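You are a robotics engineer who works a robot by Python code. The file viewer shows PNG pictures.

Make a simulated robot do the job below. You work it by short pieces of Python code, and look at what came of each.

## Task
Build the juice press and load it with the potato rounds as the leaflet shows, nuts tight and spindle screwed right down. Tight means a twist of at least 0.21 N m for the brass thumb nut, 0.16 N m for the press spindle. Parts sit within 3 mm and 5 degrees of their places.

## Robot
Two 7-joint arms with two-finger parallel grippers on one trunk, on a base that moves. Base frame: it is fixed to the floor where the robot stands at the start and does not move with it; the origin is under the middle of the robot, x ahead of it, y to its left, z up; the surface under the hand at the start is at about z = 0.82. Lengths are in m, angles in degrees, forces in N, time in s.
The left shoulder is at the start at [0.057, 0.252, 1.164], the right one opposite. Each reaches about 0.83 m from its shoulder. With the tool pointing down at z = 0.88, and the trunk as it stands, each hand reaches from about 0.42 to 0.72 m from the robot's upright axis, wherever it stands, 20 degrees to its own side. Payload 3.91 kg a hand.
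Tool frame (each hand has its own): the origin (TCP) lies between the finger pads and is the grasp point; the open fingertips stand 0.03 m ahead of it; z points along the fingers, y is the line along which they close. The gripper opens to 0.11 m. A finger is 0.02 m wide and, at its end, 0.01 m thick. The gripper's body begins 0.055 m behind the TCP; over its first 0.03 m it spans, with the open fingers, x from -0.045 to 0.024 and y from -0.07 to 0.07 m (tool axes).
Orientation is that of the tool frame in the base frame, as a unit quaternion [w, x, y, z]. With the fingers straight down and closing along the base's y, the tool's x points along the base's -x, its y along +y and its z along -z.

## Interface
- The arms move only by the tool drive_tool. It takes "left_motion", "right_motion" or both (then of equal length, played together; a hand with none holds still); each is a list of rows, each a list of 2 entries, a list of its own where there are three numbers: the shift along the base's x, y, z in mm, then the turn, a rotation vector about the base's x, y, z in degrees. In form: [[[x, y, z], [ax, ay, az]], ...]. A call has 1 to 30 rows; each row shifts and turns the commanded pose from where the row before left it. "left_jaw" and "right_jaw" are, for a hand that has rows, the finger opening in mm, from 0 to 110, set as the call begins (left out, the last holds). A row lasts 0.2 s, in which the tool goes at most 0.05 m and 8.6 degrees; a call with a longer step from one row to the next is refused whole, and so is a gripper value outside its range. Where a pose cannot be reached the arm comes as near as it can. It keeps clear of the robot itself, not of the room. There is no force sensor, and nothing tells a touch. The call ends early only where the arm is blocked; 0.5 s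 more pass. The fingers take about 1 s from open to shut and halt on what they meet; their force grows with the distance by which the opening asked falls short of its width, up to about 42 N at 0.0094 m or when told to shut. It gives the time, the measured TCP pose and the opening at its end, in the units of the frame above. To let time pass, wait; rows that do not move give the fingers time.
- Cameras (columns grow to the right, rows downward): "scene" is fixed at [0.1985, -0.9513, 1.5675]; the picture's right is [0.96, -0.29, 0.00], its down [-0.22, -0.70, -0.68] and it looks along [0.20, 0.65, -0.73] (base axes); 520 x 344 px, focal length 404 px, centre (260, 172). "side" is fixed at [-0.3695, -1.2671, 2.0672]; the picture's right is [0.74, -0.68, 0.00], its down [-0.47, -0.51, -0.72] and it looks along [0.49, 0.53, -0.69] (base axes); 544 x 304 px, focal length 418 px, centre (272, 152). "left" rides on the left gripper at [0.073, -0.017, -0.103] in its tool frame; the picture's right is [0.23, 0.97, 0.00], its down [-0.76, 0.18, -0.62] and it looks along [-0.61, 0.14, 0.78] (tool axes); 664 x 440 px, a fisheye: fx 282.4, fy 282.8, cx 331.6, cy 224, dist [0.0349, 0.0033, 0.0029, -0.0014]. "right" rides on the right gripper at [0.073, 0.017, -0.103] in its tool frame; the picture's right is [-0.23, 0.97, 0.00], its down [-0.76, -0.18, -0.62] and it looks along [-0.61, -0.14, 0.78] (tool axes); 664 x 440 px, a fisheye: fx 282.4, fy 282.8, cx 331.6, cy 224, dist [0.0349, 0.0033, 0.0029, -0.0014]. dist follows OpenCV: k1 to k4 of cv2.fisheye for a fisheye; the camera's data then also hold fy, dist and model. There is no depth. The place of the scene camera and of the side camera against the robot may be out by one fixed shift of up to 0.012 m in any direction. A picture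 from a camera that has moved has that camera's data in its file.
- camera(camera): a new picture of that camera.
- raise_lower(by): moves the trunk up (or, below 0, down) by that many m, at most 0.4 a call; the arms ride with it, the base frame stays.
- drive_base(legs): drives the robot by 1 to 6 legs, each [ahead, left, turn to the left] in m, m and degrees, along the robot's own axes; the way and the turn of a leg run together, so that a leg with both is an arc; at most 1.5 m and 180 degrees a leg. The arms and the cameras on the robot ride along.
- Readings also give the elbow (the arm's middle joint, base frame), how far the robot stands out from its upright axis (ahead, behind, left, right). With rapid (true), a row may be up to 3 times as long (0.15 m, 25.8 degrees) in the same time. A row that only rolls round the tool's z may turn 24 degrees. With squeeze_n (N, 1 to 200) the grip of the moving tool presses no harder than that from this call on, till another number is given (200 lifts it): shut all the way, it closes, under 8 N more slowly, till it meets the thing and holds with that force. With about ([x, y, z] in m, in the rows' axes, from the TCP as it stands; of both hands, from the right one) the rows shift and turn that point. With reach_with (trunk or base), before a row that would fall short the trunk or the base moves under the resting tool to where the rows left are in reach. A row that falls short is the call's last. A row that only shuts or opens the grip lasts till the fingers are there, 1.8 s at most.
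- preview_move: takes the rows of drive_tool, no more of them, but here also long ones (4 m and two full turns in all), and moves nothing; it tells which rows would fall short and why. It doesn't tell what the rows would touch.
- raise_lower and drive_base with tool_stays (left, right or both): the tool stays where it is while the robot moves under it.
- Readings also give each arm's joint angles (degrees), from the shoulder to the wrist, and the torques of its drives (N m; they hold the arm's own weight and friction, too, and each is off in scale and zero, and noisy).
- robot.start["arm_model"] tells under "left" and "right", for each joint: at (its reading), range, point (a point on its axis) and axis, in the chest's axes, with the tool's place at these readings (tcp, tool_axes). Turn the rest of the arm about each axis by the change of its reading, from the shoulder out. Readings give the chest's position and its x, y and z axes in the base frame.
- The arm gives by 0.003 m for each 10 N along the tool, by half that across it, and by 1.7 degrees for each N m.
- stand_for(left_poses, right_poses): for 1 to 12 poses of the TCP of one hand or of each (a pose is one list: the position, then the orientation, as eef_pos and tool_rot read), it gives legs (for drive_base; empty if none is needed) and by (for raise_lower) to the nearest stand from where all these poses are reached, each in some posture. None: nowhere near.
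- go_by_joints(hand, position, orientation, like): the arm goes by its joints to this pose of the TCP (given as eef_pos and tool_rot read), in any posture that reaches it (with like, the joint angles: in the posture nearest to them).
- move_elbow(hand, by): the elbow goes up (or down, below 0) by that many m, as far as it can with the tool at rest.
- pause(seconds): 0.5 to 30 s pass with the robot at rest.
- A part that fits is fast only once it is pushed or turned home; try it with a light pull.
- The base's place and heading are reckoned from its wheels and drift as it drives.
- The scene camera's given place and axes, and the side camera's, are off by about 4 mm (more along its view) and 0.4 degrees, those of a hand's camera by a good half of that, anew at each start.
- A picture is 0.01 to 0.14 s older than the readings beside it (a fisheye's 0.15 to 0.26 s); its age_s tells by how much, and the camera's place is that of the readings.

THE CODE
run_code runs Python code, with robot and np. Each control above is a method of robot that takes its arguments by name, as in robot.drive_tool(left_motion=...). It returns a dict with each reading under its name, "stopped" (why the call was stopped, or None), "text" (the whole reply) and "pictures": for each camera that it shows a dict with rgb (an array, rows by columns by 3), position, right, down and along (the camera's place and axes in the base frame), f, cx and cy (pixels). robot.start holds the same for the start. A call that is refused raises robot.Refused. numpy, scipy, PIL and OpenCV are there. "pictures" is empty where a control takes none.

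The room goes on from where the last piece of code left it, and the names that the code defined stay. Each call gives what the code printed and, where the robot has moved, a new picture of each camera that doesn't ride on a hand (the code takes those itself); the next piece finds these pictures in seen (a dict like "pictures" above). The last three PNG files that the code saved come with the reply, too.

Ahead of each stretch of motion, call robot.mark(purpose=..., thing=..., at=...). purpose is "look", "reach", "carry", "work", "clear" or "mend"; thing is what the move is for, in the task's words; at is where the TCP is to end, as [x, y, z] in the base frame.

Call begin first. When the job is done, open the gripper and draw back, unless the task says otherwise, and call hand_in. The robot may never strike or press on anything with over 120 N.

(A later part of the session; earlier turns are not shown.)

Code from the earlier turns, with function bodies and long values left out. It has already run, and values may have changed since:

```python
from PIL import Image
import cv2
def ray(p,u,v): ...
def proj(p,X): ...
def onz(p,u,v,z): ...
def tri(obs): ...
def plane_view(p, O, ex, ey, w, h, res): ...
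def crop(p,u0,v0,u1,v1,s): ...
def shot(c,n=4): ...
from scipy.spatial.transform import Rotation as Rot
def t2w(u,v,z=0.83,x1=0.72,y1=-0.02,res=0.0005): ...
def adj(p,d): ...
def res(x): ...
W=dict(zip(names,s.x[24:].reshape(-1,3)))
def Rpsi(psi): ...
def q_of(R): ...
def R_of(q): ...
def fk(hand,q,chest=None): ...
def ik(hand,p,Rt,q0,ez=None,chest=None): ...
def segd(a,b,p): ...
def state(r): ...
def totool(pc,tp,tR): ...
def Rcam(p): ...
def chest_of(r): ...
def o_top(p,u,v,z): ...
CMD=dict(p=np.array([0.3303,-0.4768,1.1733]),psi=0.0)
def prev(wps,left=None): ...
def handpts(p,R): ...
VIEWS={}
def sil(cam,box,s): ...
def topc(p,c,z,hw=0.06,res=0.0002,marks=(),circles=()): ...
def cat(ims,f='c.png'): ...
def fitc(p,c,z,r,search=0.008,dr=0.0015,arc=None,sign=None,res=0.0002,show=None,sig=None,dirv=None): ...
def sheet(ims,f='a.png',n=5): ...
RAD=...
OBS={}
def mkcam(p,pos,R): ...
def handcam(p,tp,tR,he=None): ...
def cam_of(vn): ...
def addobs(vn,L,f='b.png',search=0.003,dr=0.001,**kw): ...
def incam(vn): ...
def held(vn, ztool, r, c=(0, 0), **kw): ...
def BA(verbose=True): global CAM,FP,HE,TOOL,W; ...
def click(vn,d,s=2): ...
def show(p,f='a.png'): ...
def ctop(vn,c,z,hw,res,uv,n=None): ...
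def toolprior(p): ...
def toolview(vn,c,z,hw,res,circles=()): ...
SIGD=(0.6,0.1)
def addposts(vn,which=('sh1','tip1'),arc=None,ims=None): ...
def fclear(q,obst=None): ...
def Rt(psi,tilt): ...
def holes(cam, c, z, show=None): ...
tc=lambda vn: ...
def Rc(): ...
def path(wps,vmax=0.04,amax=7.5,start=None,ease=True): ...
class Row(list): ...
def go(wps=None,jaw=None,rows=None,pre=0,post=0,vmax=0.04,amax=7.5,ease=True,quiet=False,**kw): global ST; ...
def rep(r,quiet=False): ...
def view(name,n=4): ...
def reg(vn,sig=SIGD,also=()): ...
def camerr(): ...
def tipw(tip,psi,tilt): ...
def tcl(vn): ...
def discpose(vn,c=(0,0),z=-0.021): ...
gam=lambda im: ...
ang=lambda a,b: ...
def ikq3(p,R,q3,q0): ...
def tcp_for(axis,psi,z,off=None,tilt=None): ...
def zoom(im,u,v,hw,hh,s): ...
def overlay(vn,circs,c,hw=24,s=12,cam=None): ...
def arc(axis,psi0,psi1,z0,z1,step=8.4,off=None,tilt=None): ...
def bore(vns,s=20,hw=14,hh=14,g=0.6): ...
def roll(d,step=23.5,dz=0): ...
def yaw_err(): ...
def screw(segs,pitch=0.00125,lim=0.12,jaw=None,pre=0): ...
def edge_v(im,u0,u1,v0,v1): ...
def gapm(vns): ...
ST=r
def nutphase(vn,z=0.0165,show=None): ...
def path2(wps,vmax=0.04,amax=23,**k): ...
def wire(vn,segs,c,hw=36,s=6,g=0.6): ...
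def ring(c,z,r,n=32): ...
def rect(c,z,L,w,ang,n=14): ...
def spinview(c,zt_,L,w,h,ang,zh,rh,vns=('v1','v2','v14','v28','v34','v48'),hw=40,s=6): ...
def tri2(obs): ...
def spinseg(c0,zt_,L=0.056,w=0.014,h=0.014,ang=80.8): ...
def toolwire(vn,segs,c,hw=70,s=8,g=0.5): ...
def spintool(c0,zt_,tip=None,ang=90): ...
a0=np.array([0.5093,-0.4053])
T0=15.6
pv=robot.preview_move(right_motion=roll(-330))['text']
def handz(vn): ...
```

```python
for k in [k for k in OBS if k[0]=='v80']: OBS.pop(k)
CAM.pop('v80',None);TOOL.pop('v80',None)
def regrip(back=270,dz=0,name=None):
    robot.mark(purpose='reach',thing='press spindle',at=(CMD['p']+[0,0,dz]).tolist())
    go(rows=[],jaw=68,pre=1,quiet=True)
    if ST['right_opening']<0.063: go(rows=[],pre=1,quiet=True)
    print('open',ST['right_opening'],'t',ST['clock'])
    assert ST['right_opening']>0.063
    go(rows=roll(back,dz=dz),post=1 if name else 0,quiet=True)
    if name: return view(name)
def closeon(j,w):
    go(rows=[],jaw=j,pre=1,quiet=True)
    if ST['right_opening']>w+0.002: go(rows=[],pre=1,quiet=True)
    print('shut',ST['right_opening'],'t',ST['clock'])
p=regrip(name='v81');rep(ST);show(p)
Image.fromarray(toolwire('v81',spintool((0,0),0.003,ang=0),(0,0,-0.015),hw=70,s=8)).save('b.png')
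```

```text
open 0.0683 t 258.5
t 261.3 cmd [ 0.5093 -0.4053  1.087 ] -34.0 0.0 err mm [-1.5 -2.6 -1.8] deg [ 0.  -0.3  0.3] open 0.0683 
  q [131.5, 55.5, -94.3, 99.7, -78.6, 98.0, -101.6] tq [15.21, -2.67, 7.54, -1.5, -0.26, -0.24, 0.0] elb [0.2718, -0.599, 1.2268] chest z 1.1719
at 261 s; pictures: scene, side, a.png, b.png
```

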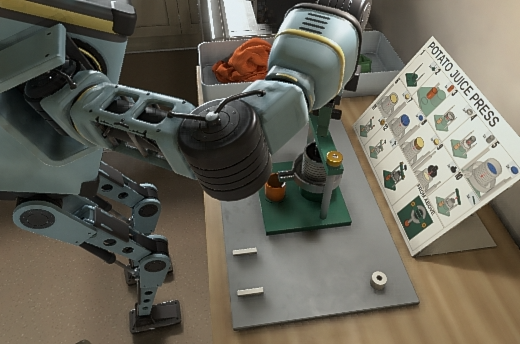

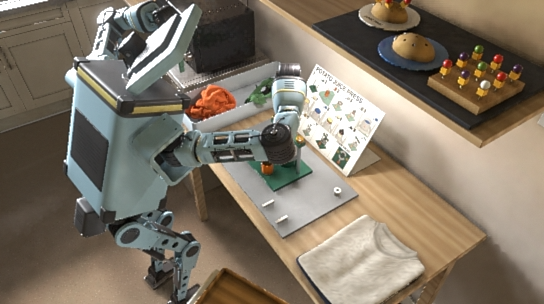

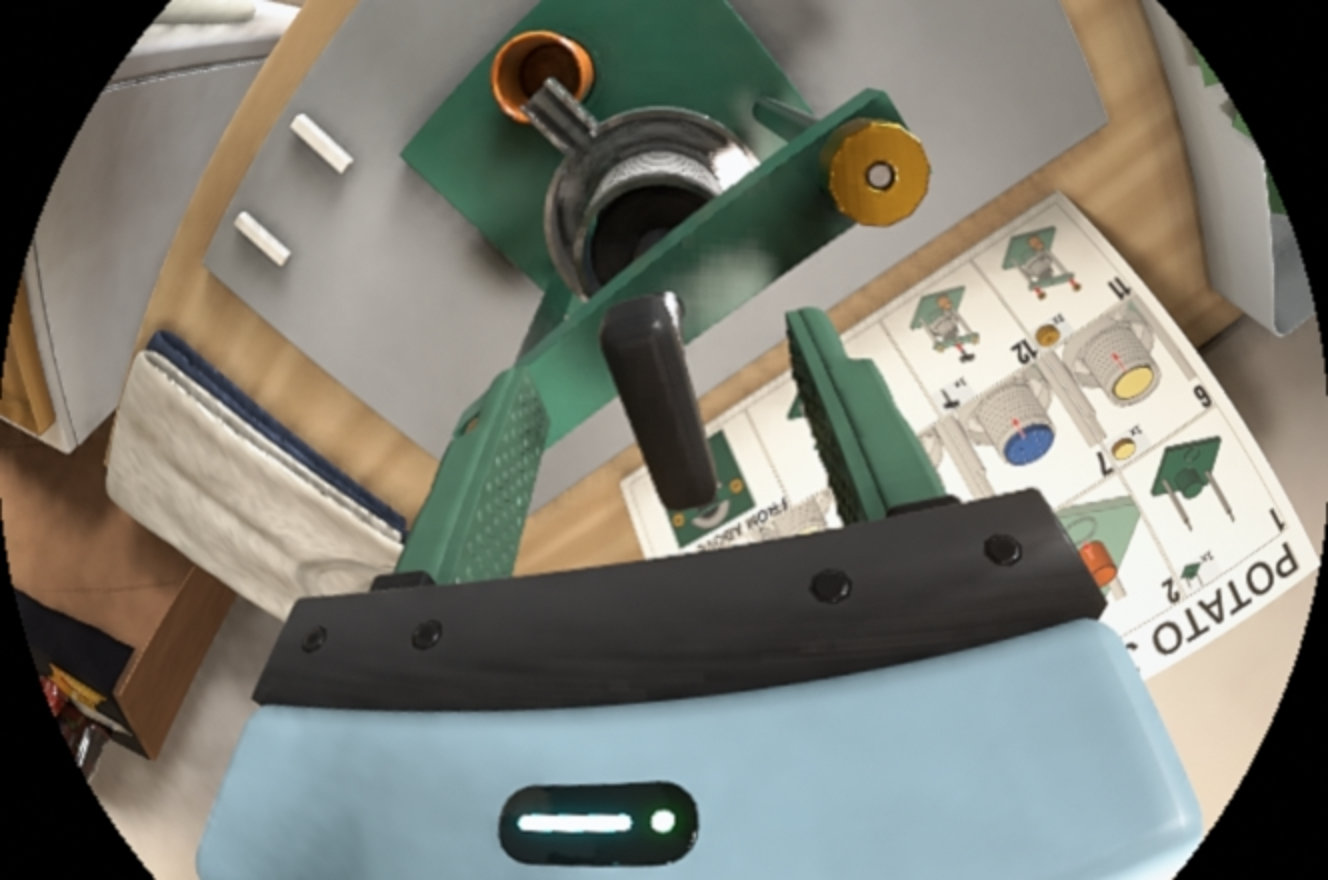

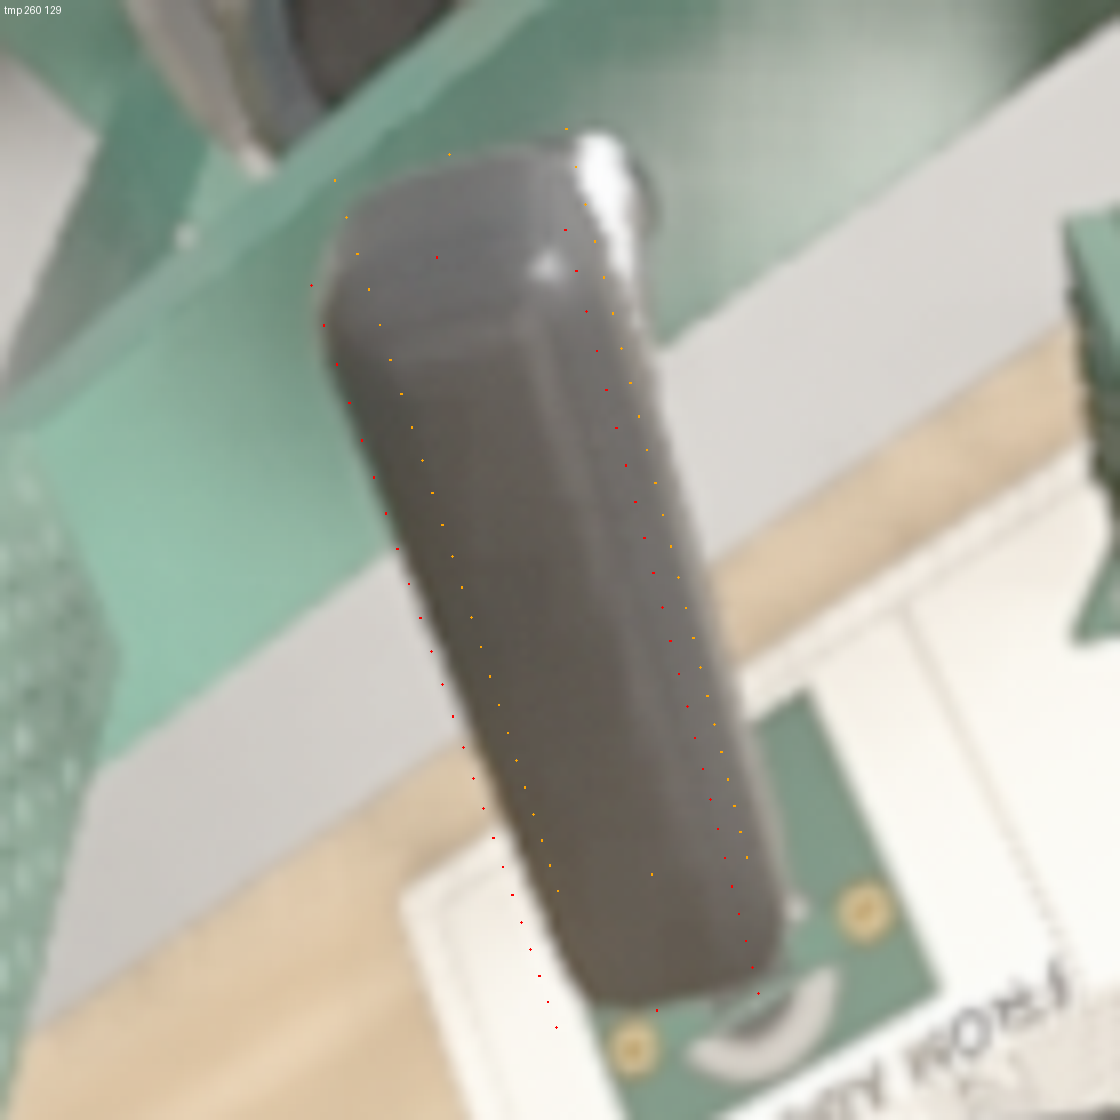

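```python
robot.mark(purpose='work',thing='press spindle',at=(CMD['p']-[0,0,0.002]).tolist())
closeon(10,0.014)
hit=screw([270],pitch=0.0028,lim=0.08)
if not hit:
    regrip()
    robot.mark(purpose='work',thing='press spindle',at=(CMD['p']-[0,0,0.002]).tolist())
    closeon(52,0.056)
    hit=screw([270],pitch=0.0028,lim=0.08)
p=view('v82');show(p)
Image.fromarray(np.hstack([zoom(VIEWS[v]['rgb'],331,170,45,50,8) for v in ('v80','v82')])).save('b.png')
```

```text
shut 0.0159 t 262.3
t 265.2 psi -304.0 T7 -0.02 yaw err -0.21 open 0.0159 err [-0.9 -0.9 -2. ] tq [14.37, -4.58, 6.64, -1.91, -0.25, -0.2] q7 166.9
open 0.0677 t 265.9
shut 0.0558 t 269.7
t 272.6 psi -304.0 T7 -0.07 yaw err 0.05 open 0.0558 err [-0.4  1.3 -2.2] tq [13.61, -4.1, 5.9, -2.1, -0.39, 0.31] q7 166.5
at 273 s; pictures: scene, side, a.png, b.png
```

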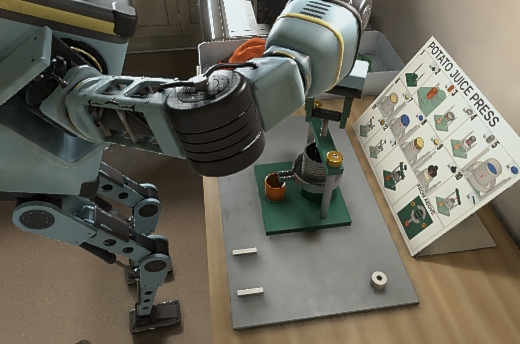

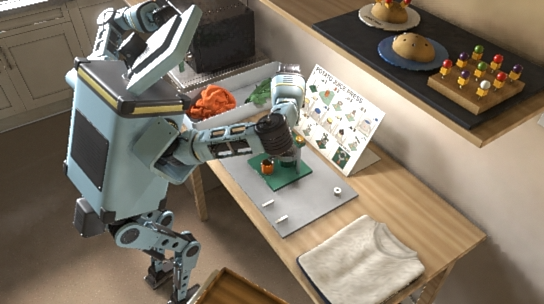

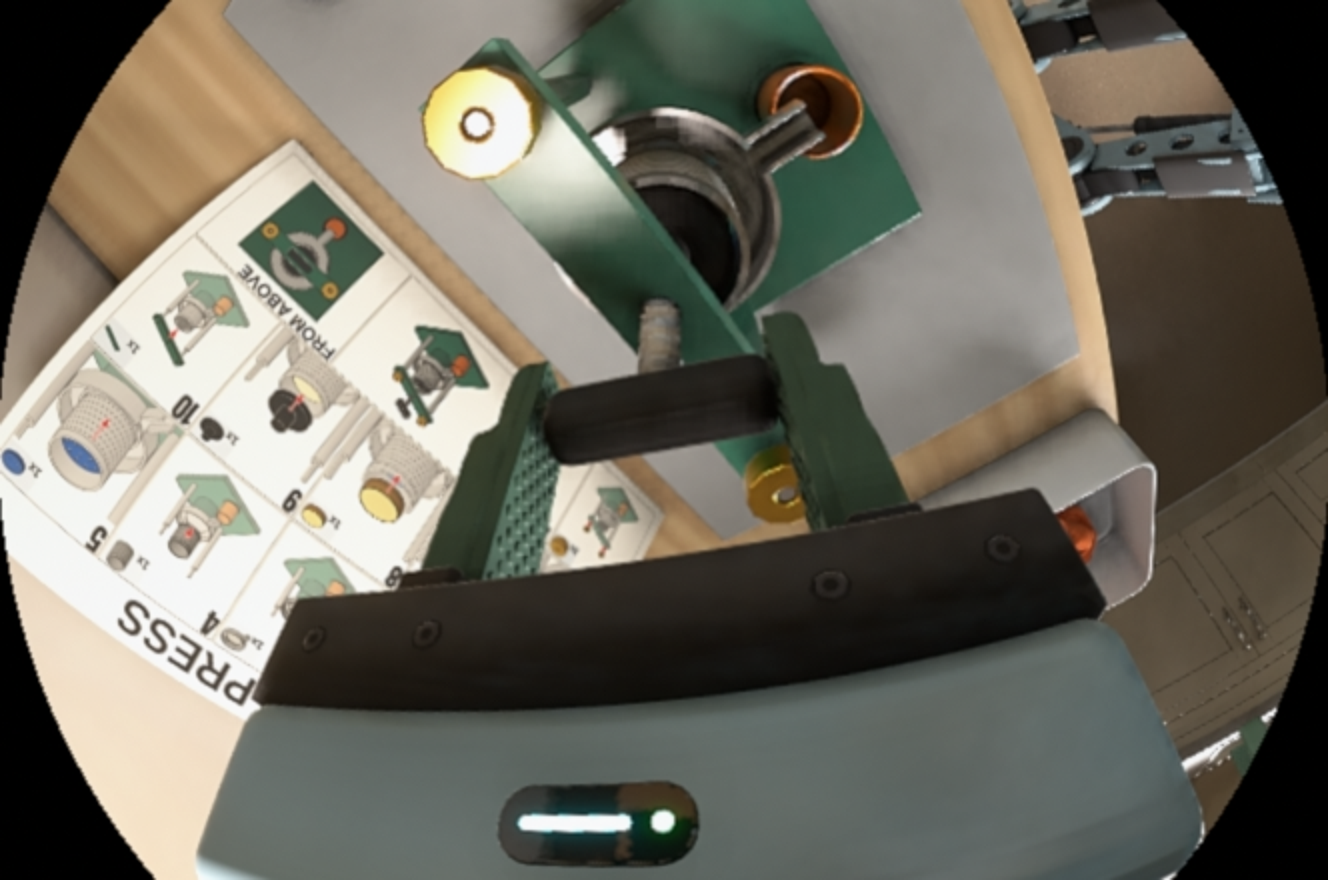

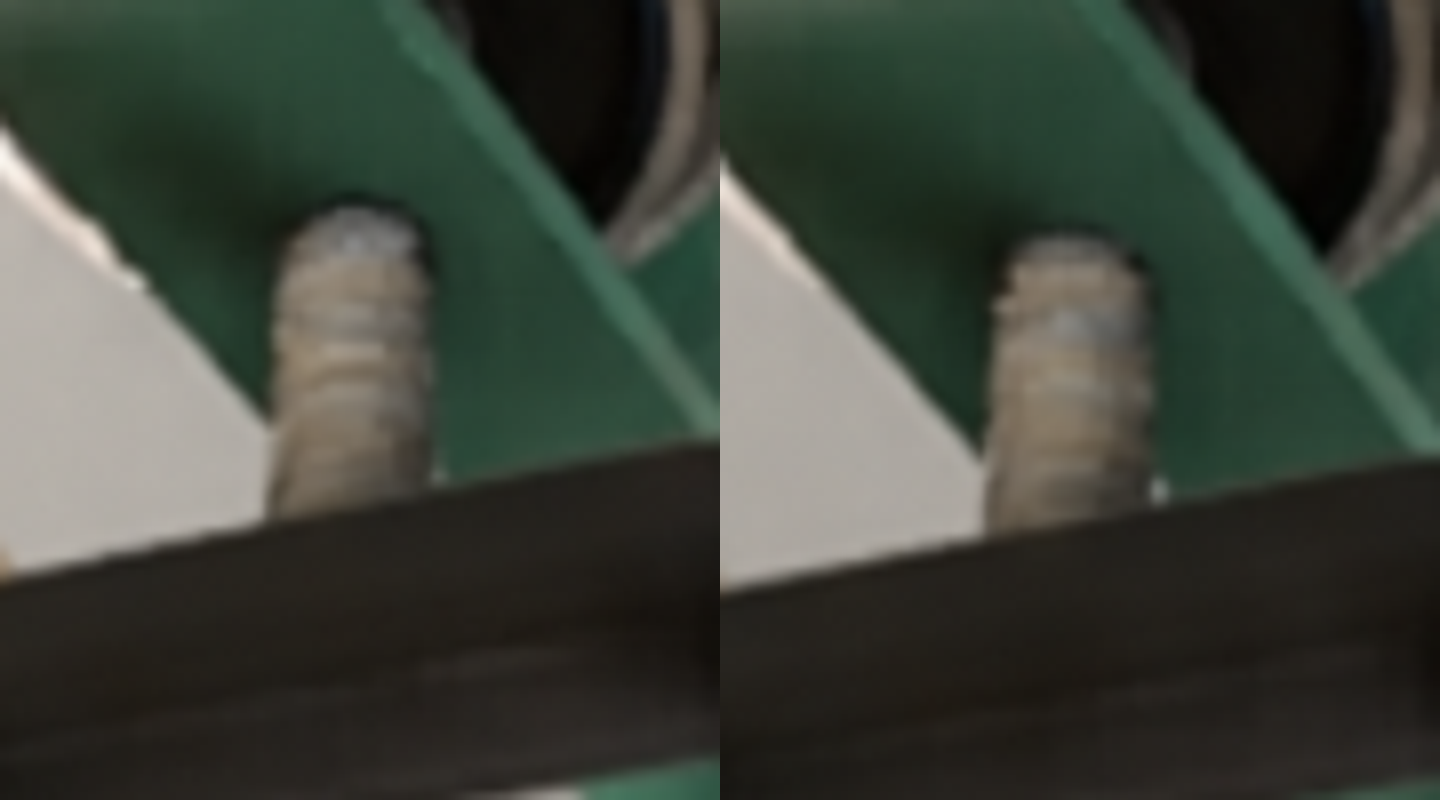

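```python
regrip()
robot.mark(purpose='work',thing='press spindle',at=(CMD['p']-[0,0,0.002]).tolist())
closeon(12.5,0.016)
hit=screw([270],pitch=0.003,lim=0.08)
if not hit:
    regrip()
    robot.mark(purpose='work',thing='press spindle',at=(CMD['p']-[0,0,0.002]).tolist())
    go(rows=[],jaw=50,pre=2,squeeze_n=8,quiet=True);print(ST['right_opening'],ST['clock'])
    if ST['right_opening']>0.058: go(rows=[],pre=2,quiet=True);print(ST['right_opening'])
    hit=screw([94,47,70,59],pitch=0.003,lim=0.08)
p=view('v83');show(p)
Image.fromarray(np.hstack([zoom(VIEWS[v]['rgb'],331,170,45,50,8) for v in ('v82','v83')])).save('b.png')
```

```text
open 0.0677 t 273.2
shut 0.0158 t 277.0
t 280.0 psi -304.0 T7 -0.02 yaw err -0.21 open 0.0158 err [-0.3 -1.1 -2.2] tq [15.77, -2.36, 6.99, -2.48, -0.65, 0.18] q7 167.0
open 0.068 t 280.7
0.0559 285.5
t 286.8 psi -128.0 T7 -0.04 yaw err 0.05 open 0.0559 err [ 0.6 -0.1 -3.1] tq [15.53, -2.95, 7.72, -1.52, -0.4, -0.16] q7 -7.6
t 287.7 psi -175.0 T7 -0.04 yaw err 0.04 open 0.0559 err [ 0.6 -0.2 -3.1] tq [15.26, -3.69, 7.6, -1.48, -0.41, -0.21] q7 39.1
t 288.7 psi -245.0 T7 -0.05 yaw err -0.35 open 0.0559 err [-0.9  0.4 -2.2] tq [15.2, -3.74, 7.61, -1.34, -0.28, -0.17] q7 108.9
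t 289.6 psi -304.0 T7 -0.05 yaw err -0.05 open 0.0559 err [-0.3 -0.1 -3.6] tq [13.96, -4.31, 6.95, -2.06, -0.21, -0.19] q7 167.0
at 290 s; pictures: scene, side, a.png, b.png
```

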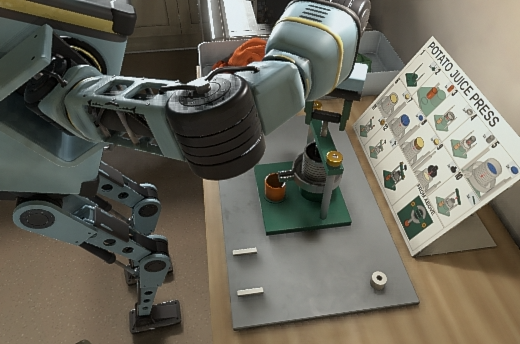

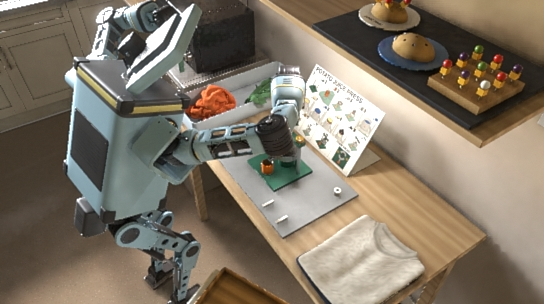

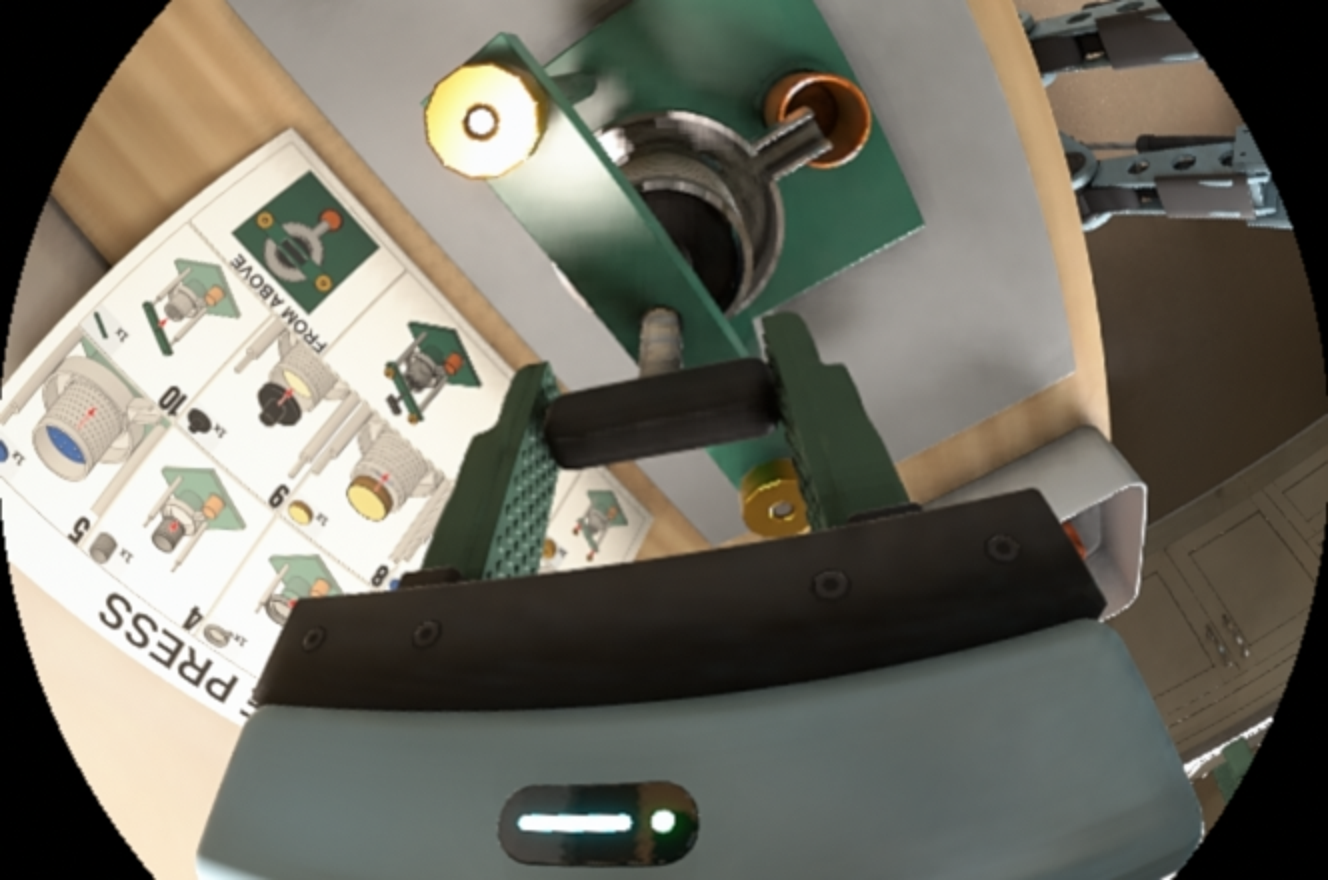

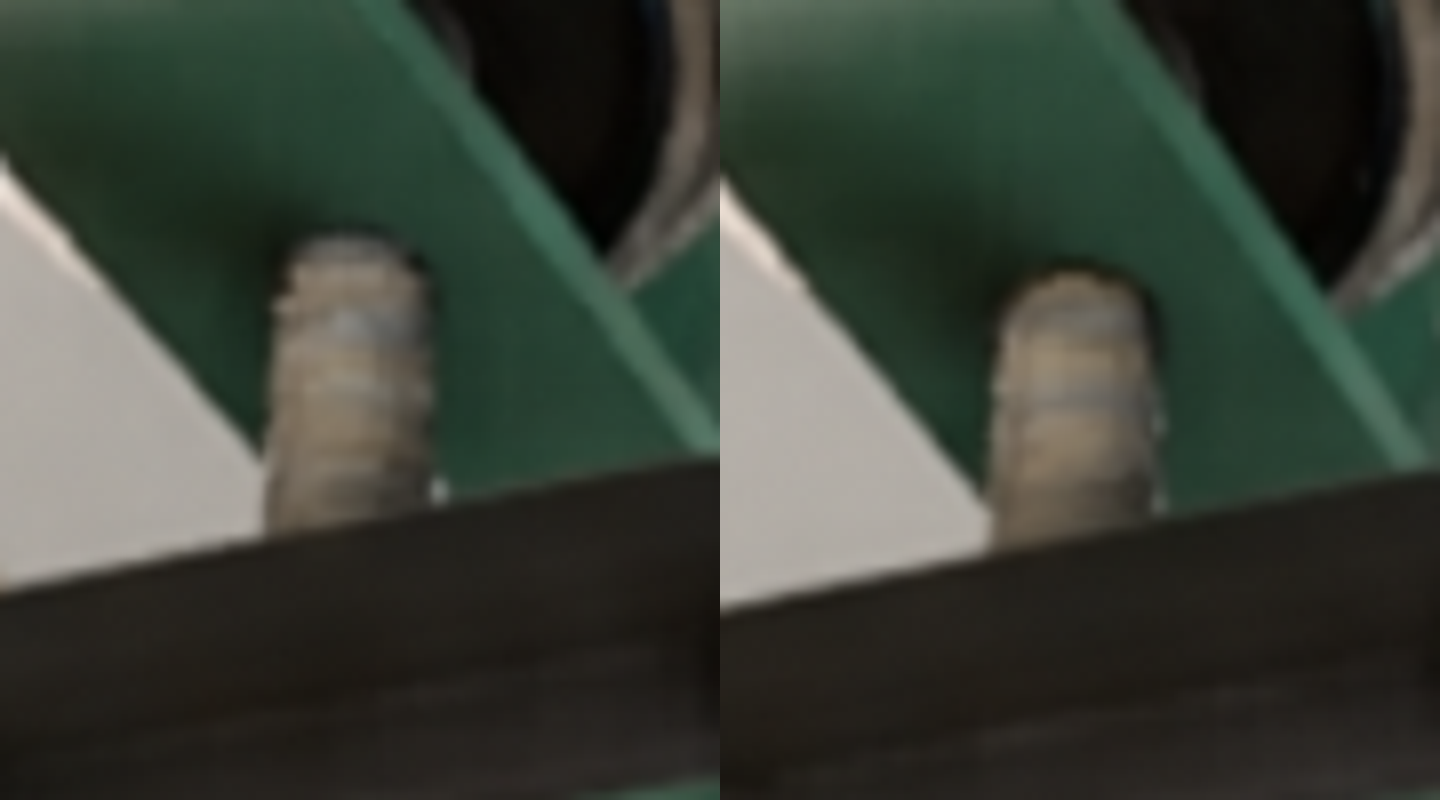

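```python
robot.mark(purpose='reach',thing='press spindle',at=(CMD['p']+[0,0,0.001]).tolist())
go(rows=[],jaw=68,pre=1,squeeze_n=200,quiet=True)
if ST['right_opening']<0.063: go(rows=[],pre=1,quiet=True)
assert ST['right_opening']>0.063
go(rows=roll(270,dz=0.001),quiet=True)
robot.mark(purpose='work',thing='press spindle',at=CMD['p'].tolist())
closeon(11.5,0.016)
hit=screw([23,20,14,23,23,23,23,23,23,23,23,23],pitch=0.003,lim=0.06)
p=view('v84');show(p)
```

```text
shut 0.0159 t 294.0
t 294.6 psi -57.0 T7 0.2 yaw err 0.28 open 0.0159 err [-1.   0.3 -2.2] tq [14.77, -1.72, 7.42, -1.92, -0.41, 0.05] q7 -78.7
at 295 s; pictures: scene, side, a.png
```

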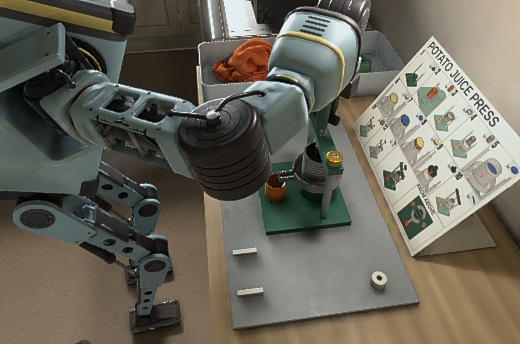

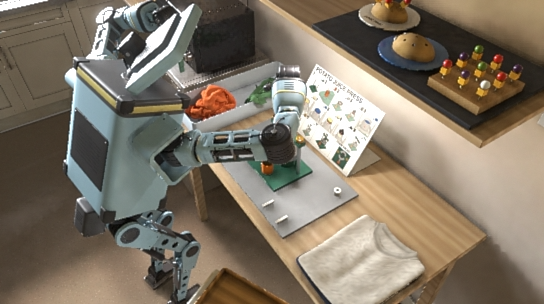

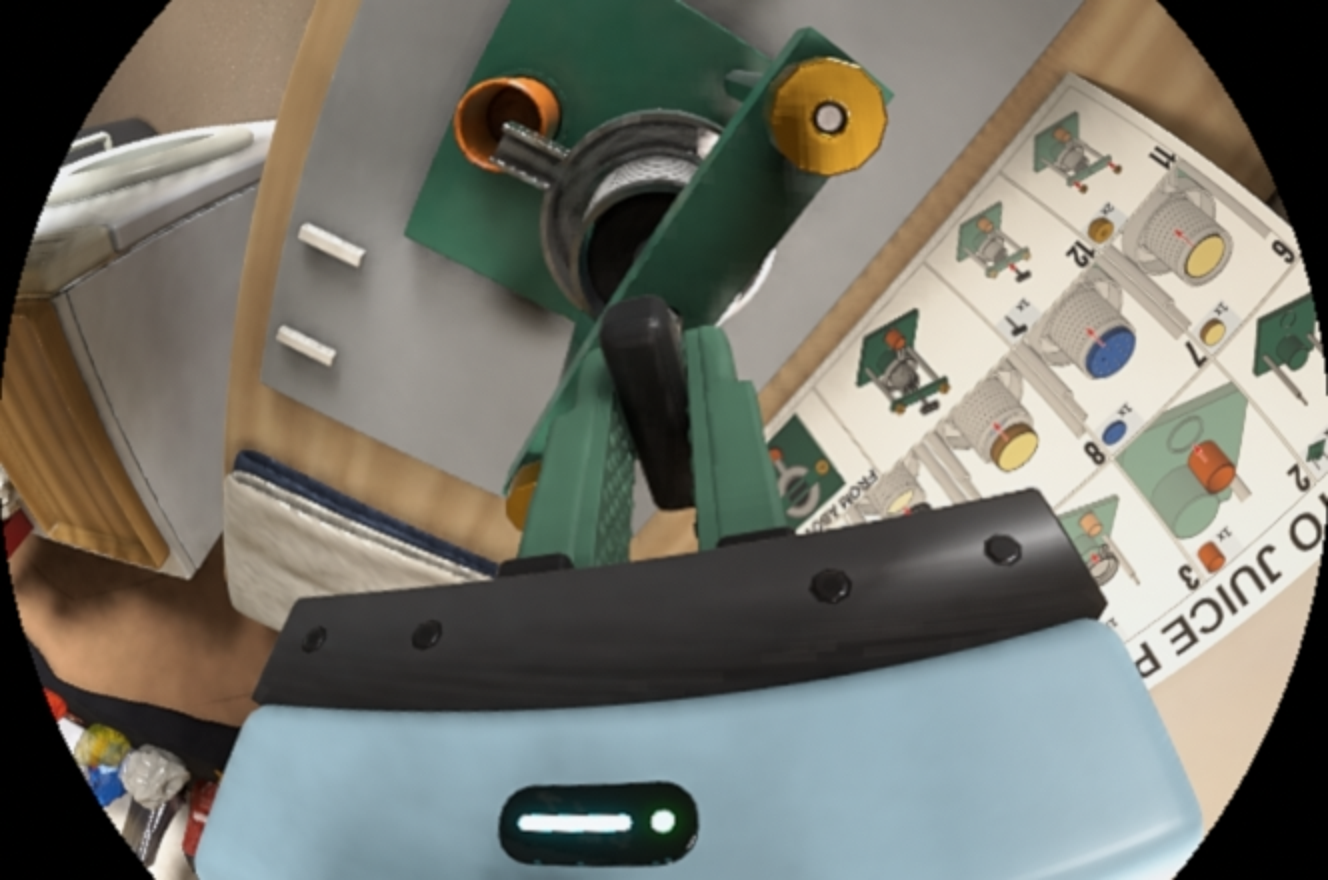

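```python
hit=screw([4,3,3,3,3,3],pitch=0.0,lim=0.25,jaw=0,pre=2)
r=robot.pause(seconds=0.5);ST=r;rep(r)
p=view('v85');show(p)
```

```text
t 295.9 psi -61.0 T7 0.22 yaw err 0.33 open 0.0153 err [-1.   0.3 -2.2] tq [15.35, -2.75, 7.49, -1.79, -0.34, -0.05] q7 -74.7
t 296.4 psi -64.0 T7 0.22 yaw err 0.4 open 0.0153 err [-1.   0.3 -2.3] tq [15.19, -1.43, 7.22, -1.9, -0.45, 0.27] q7 -71.7
t 296.8 psi -67.0 T7 0.96 yaw err 1.75 open 0.0154 err [-1.   0.3 -2.3] tq [15.11, -0.7, 7.58, -2.56, -0.49, 0.29] q7 -70.1
t 297.3 cmd [ 0.5093 -0.4053  1.0791] -67.0 0.0 err mm [-1.   0.3 -2.3] deg [-0.1 -0.1  1.7] open 0.0154 
  q [131.3, 55.5, -95.9, 100.1, -78.9, 96.5, -70.0] tq [15.19, -1.22, 7.36, -2.46, -0.46, 0.27, 0.88] elb [0.268, -0.6001, 1.2261] chest z 1.1733
at 297 s; pictures: scene, side, a.png
```

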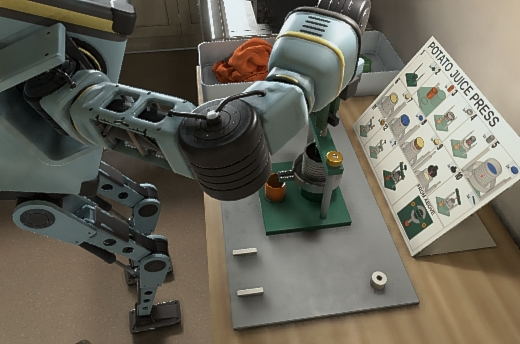

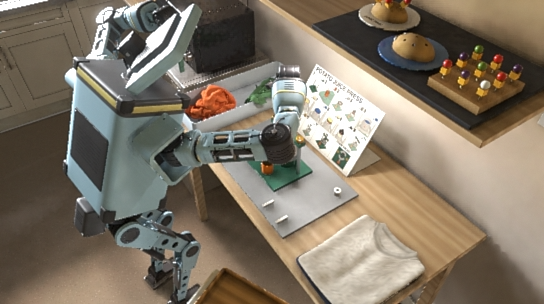

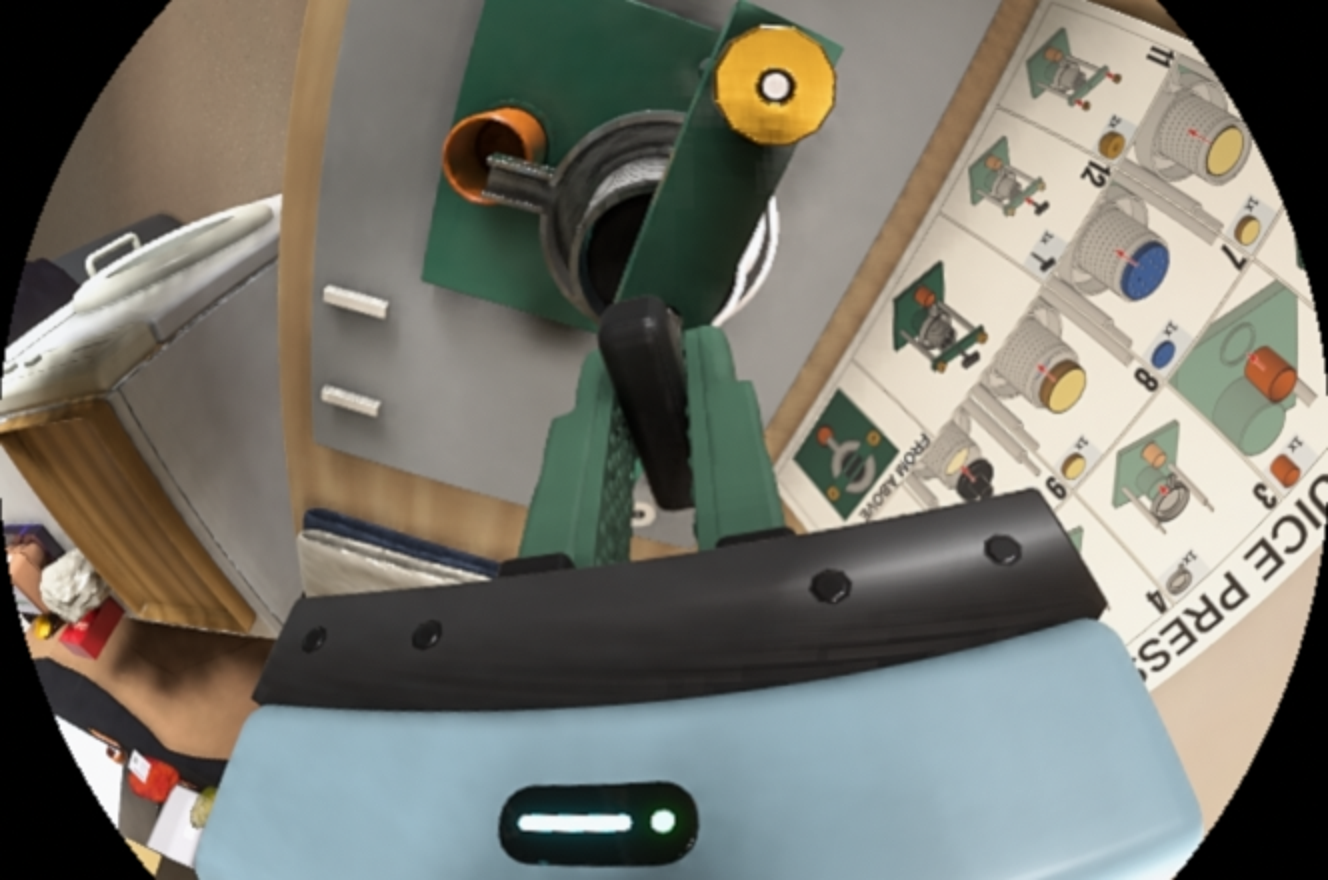

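```python
rows=path([(a0[0],a0[1],1.115,-66),(0.49,-0.408,1.14,-55),(0.44,-0.42,1.15,-30),(0.415,-0.425,1.15,-15)],vmax=0.03,amax=7.5)
pv=robot.preview_move(right_motion=[list(x) for x in rows])['text'];print(len(rows),pv)
if pv.startswith('every'):
    robot.mark(purpose='clear',thing='press spindle',at=[0.415,-0.425,1.15])
    go(rows=rows,jaw=60,pre=2,post=2)
    p=view('v86',8);show(p)
```

```text
10 every row is in reach
t 300.7 cmd [ 0.415 -0.425  1.15 ] -15.0 0.0 err mm [-0.2 -0.9 -2.7] deg [ 0.1 -0.   0.1] open 0.0598 
  q [139.0, 66.4, -87.9, 114.6, -69.8, 108.1, -113.5] tq [11.76, -4.75, 6.82, -2.46, -0.25, -0.21, -0.06] elb [0.212, -0.6337, 1.2323] chest z 1.1711
at 301 s; pictures: scene, side, a.png
```

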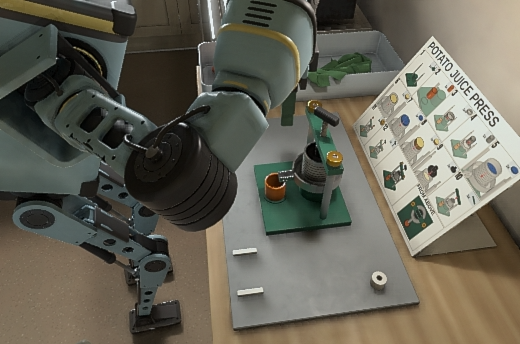

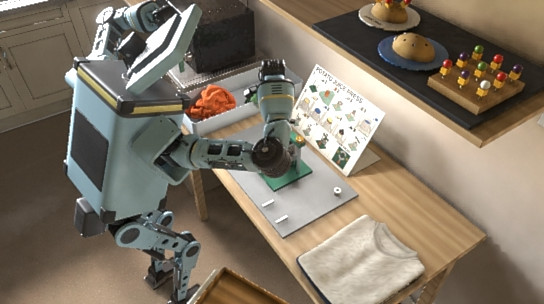

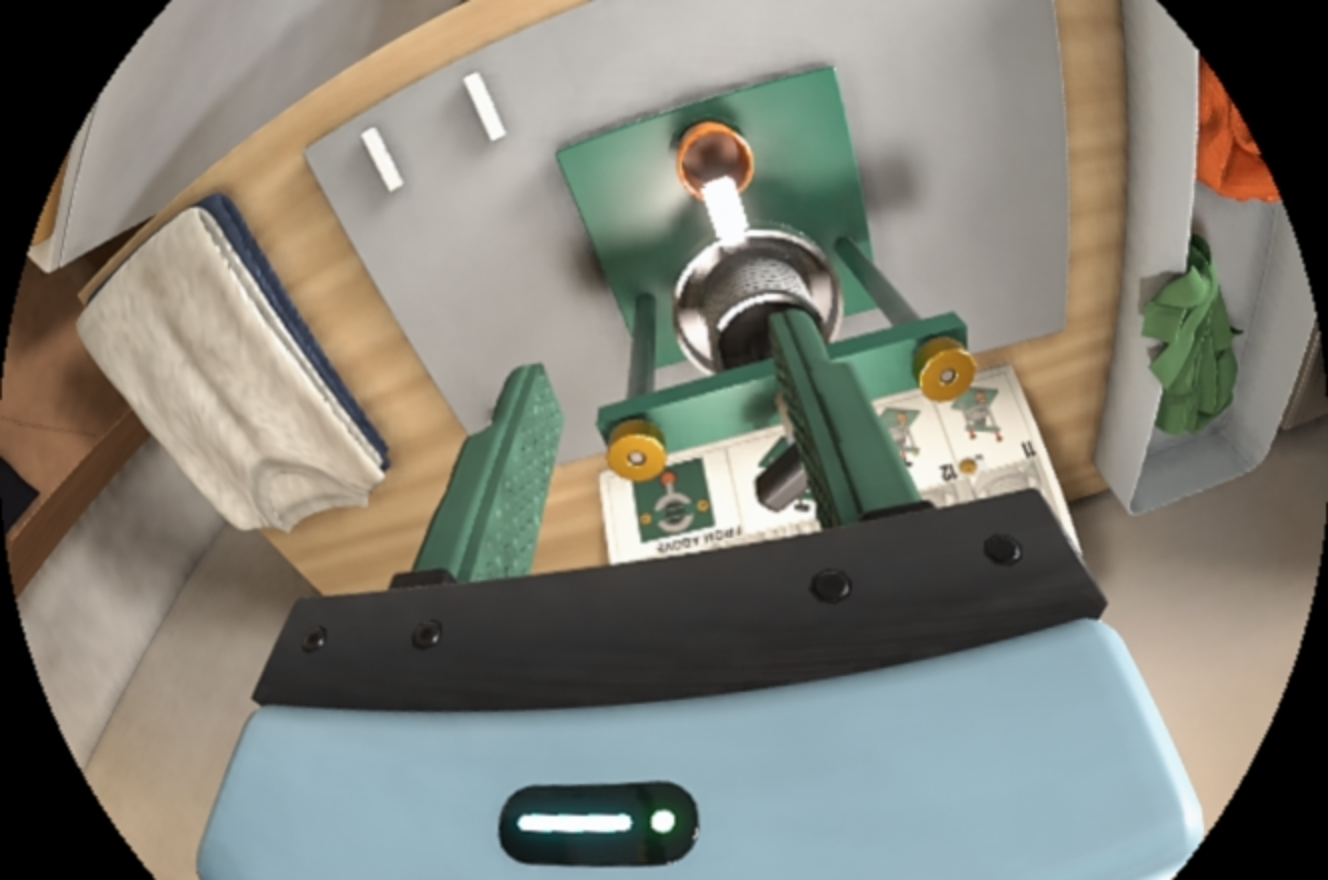

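```python
vn='v86';c=cam_of(vn)
click(vn,{'matFL':(1064,329),'bNL':(835,67),'bNR':(557,152)});ims=addposts(vn,('tip1','tip2'));reg(vn);c=cam_of(vn)
for n in ('tip1','tip2'):
    X,rr=fitc(c,W[n],1.035,0.0147,search=0.003,dr=0.0008,show=ims,res=0.0001);print('nut on',n,np.round((X-W[n])*1000,1)[:2],round(rr*1000,2))
for n in ('cup','tray'):
    X,rr=fitc(c,W[n],W[n][2],RAD[n],search=0.004,dr=0.001,show=ims);print(n,X,np.round((X-W[n])*1000,1)[:2],round(rr*1000,2))
cat(ims)
S2=shot('scene',8);S0=robot.start['pictures']['scene']
Image.fromarray(np.hstack([np.array(crop(S0,200,80,440,335,3)),np.array(crop(S2,200,80,440,335,3))])).save('b.png')
D2=shot('side',8);Image.fromarray(np.vstack([np.array(crop(robot.start['pictures']['side'],140,0,544,304,2)),np.array(crop(D2,140,0,544,304,2))])).save('a.png')
```

```text
tip1 [ 0.5216 -0.3291  1.0348] [0.4 0.3] 2.69
tip2 [ 0.4963 -0.4839  1.0344] [ 0.3 -1. ] 2.93
HE [ 1.99  1.33  0.8  -0.02 -0.03 -0.08] +- [0.24 0.16 1.12 0.03 0.05 0.05] finger [ 9.6 29.4  0.7] [0.1 1.2 0.2] base [0.35 0.35 0.  ] cost 147.7 292
v86 [ 0.16 -0.13 -0.3  -0.11  0.01  0.07] rms 0.48 [('bNL', [-0.9, 0.1]), ('tip2', [1.0, -0.2])]
v86 tool-cmd [-0.5 -1.3 -2.6] [-0.09 -0.06  0.13]
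nut on tip1 [ 0.3 -0.7] 14.33
nut on tip2 [ 0.1 -1. ] 14.86
cup [ 0.5717 -0.5869  0.8777] [-1.3  2.5] 20.33
tray [ 0.4016 -0.1593  0.8618] [ 4.3 -3.7] 54.79
at 301 s; pictures: c.png, b.png, a.png
```

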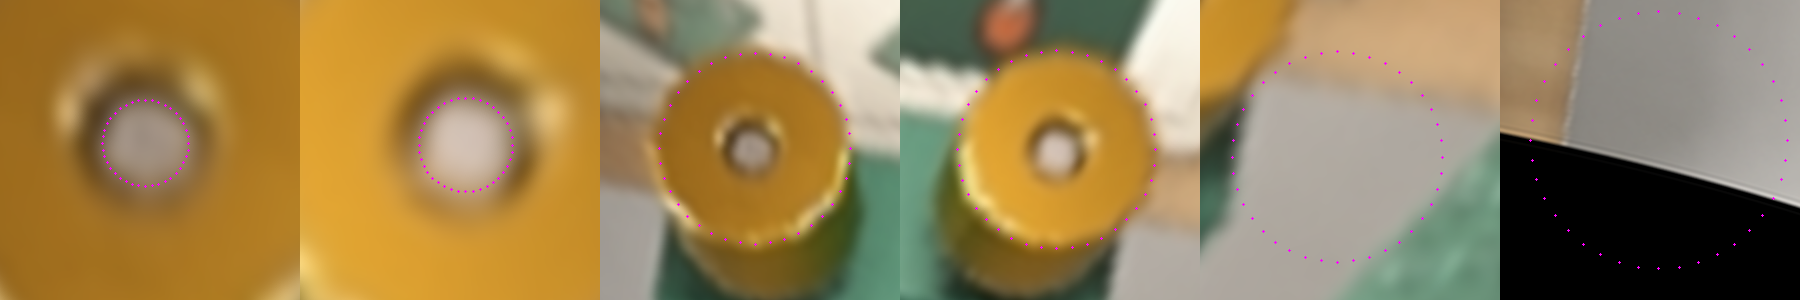

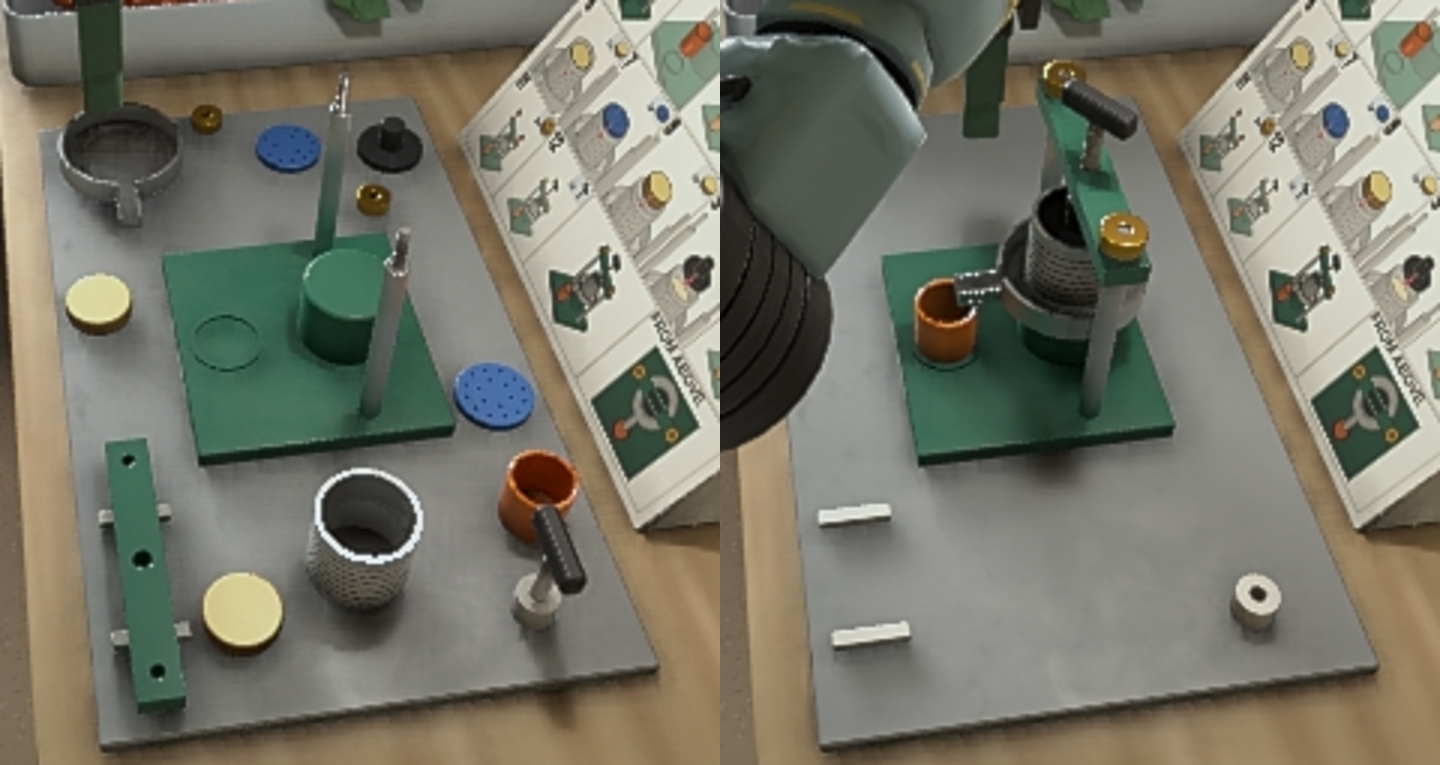

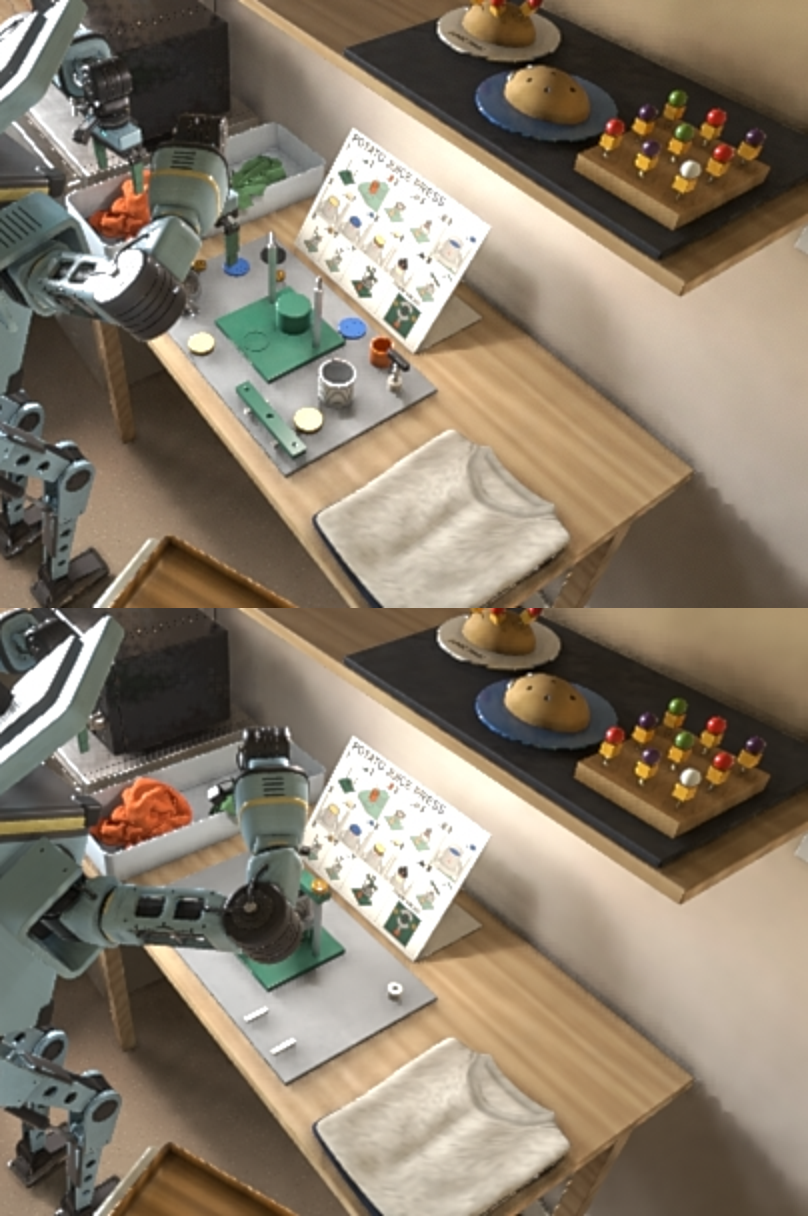

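```python
print({n:W[n] for n in ('ring','ped','mouth','tring','bNL','knob')},RAD)
c=cam_of('v86');ims=[]
zc=W['cup'][2]-0.829+W['bNL'][2];zr=W['tray'][2]-0.829+W['ped'][2]
X,rr=fitc(c,W['ring'],zc,RAD['cup'],search=0.004,dr=0.001,show=ims);print('cup - ring',np.round((X-W['ring'])*1000,1)[:2],round(rr*1000,1),zc)
X,rr=fitc(c,W['ped'],zr,RAD['tray'],search=0.004,dr=0.001,show=ims,arc=[(60,300)]);print('tray - pedestal',np.round((X-W['ped'])*1000,1)[:2],round(rr*1000,1),zr)
c2=cam_of('v78')
X,rr=fitc(c2,W['ped'],W['mouth'][2],RAD.get('mouth',0.033),search=0.003,dr=0.001,show=ims,arc=[(100,240)]);print('basket - pedestal',np.round((X-W['ped'])*1000,1)[:2],round(rr*1000,1))
cat(ims)
O=np.array([*W['ped'][:2],zr-0.012]);U3=np.array([np.cos(np.radians(-9.18)),np.sin(np.radians(-9.18)),0]);V3=np.array([-U3[1],U3[0],0])
im=plane_view(c,O-U3*0.02+V3*0.04,-V3,-U3,0.08,0.10,0.0001).copy();cv2.line(im,(400,0),(400,999),(255,0,255),1);Image.fromarray(im).save('b.png')
```

```text
{'ring': array([ 0.4172, -0.3916,  0.8487]), 'ped': array([ 0.5085, -0.4054,  0.9002]), 'mouth': array([ 0.5078, -0.4057,  0.9728]), 'tring': array([ 0.399, -0.157,  0.84 ]), 'bNL': array([ 0.397 , -0.2884,  0.8461]), 'knob': array([ 0.5082, -0.4062,  0.989 ])} {'potA': 0.026, 'potB': 0.026, 'h1': 0.0047, 'h2': 0.0065, 'h3': 0.0047, 'ped': 0.035, 'discA': 0.029, 'discB': 0.029, 'cup': 0.02, 'basket': 0.031, 'nutA': 0.0038, 'nutB': 0.0038, 'ring': 0.0265, 'tray': 0.055, 'tring': 0.0375, 'mouth': 0.0306, 'boss': 0.01, 'bh': 0.0066}
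cup - ring [-1.2  1. ] 20.4 0.8947661276393233
tray - pedestal [-5.5 -0.7] 54.0 0.9330452896784743
basket - pedestal [-1. -1.] 30.2
at 301 s; pictures: c.png, b.png
```

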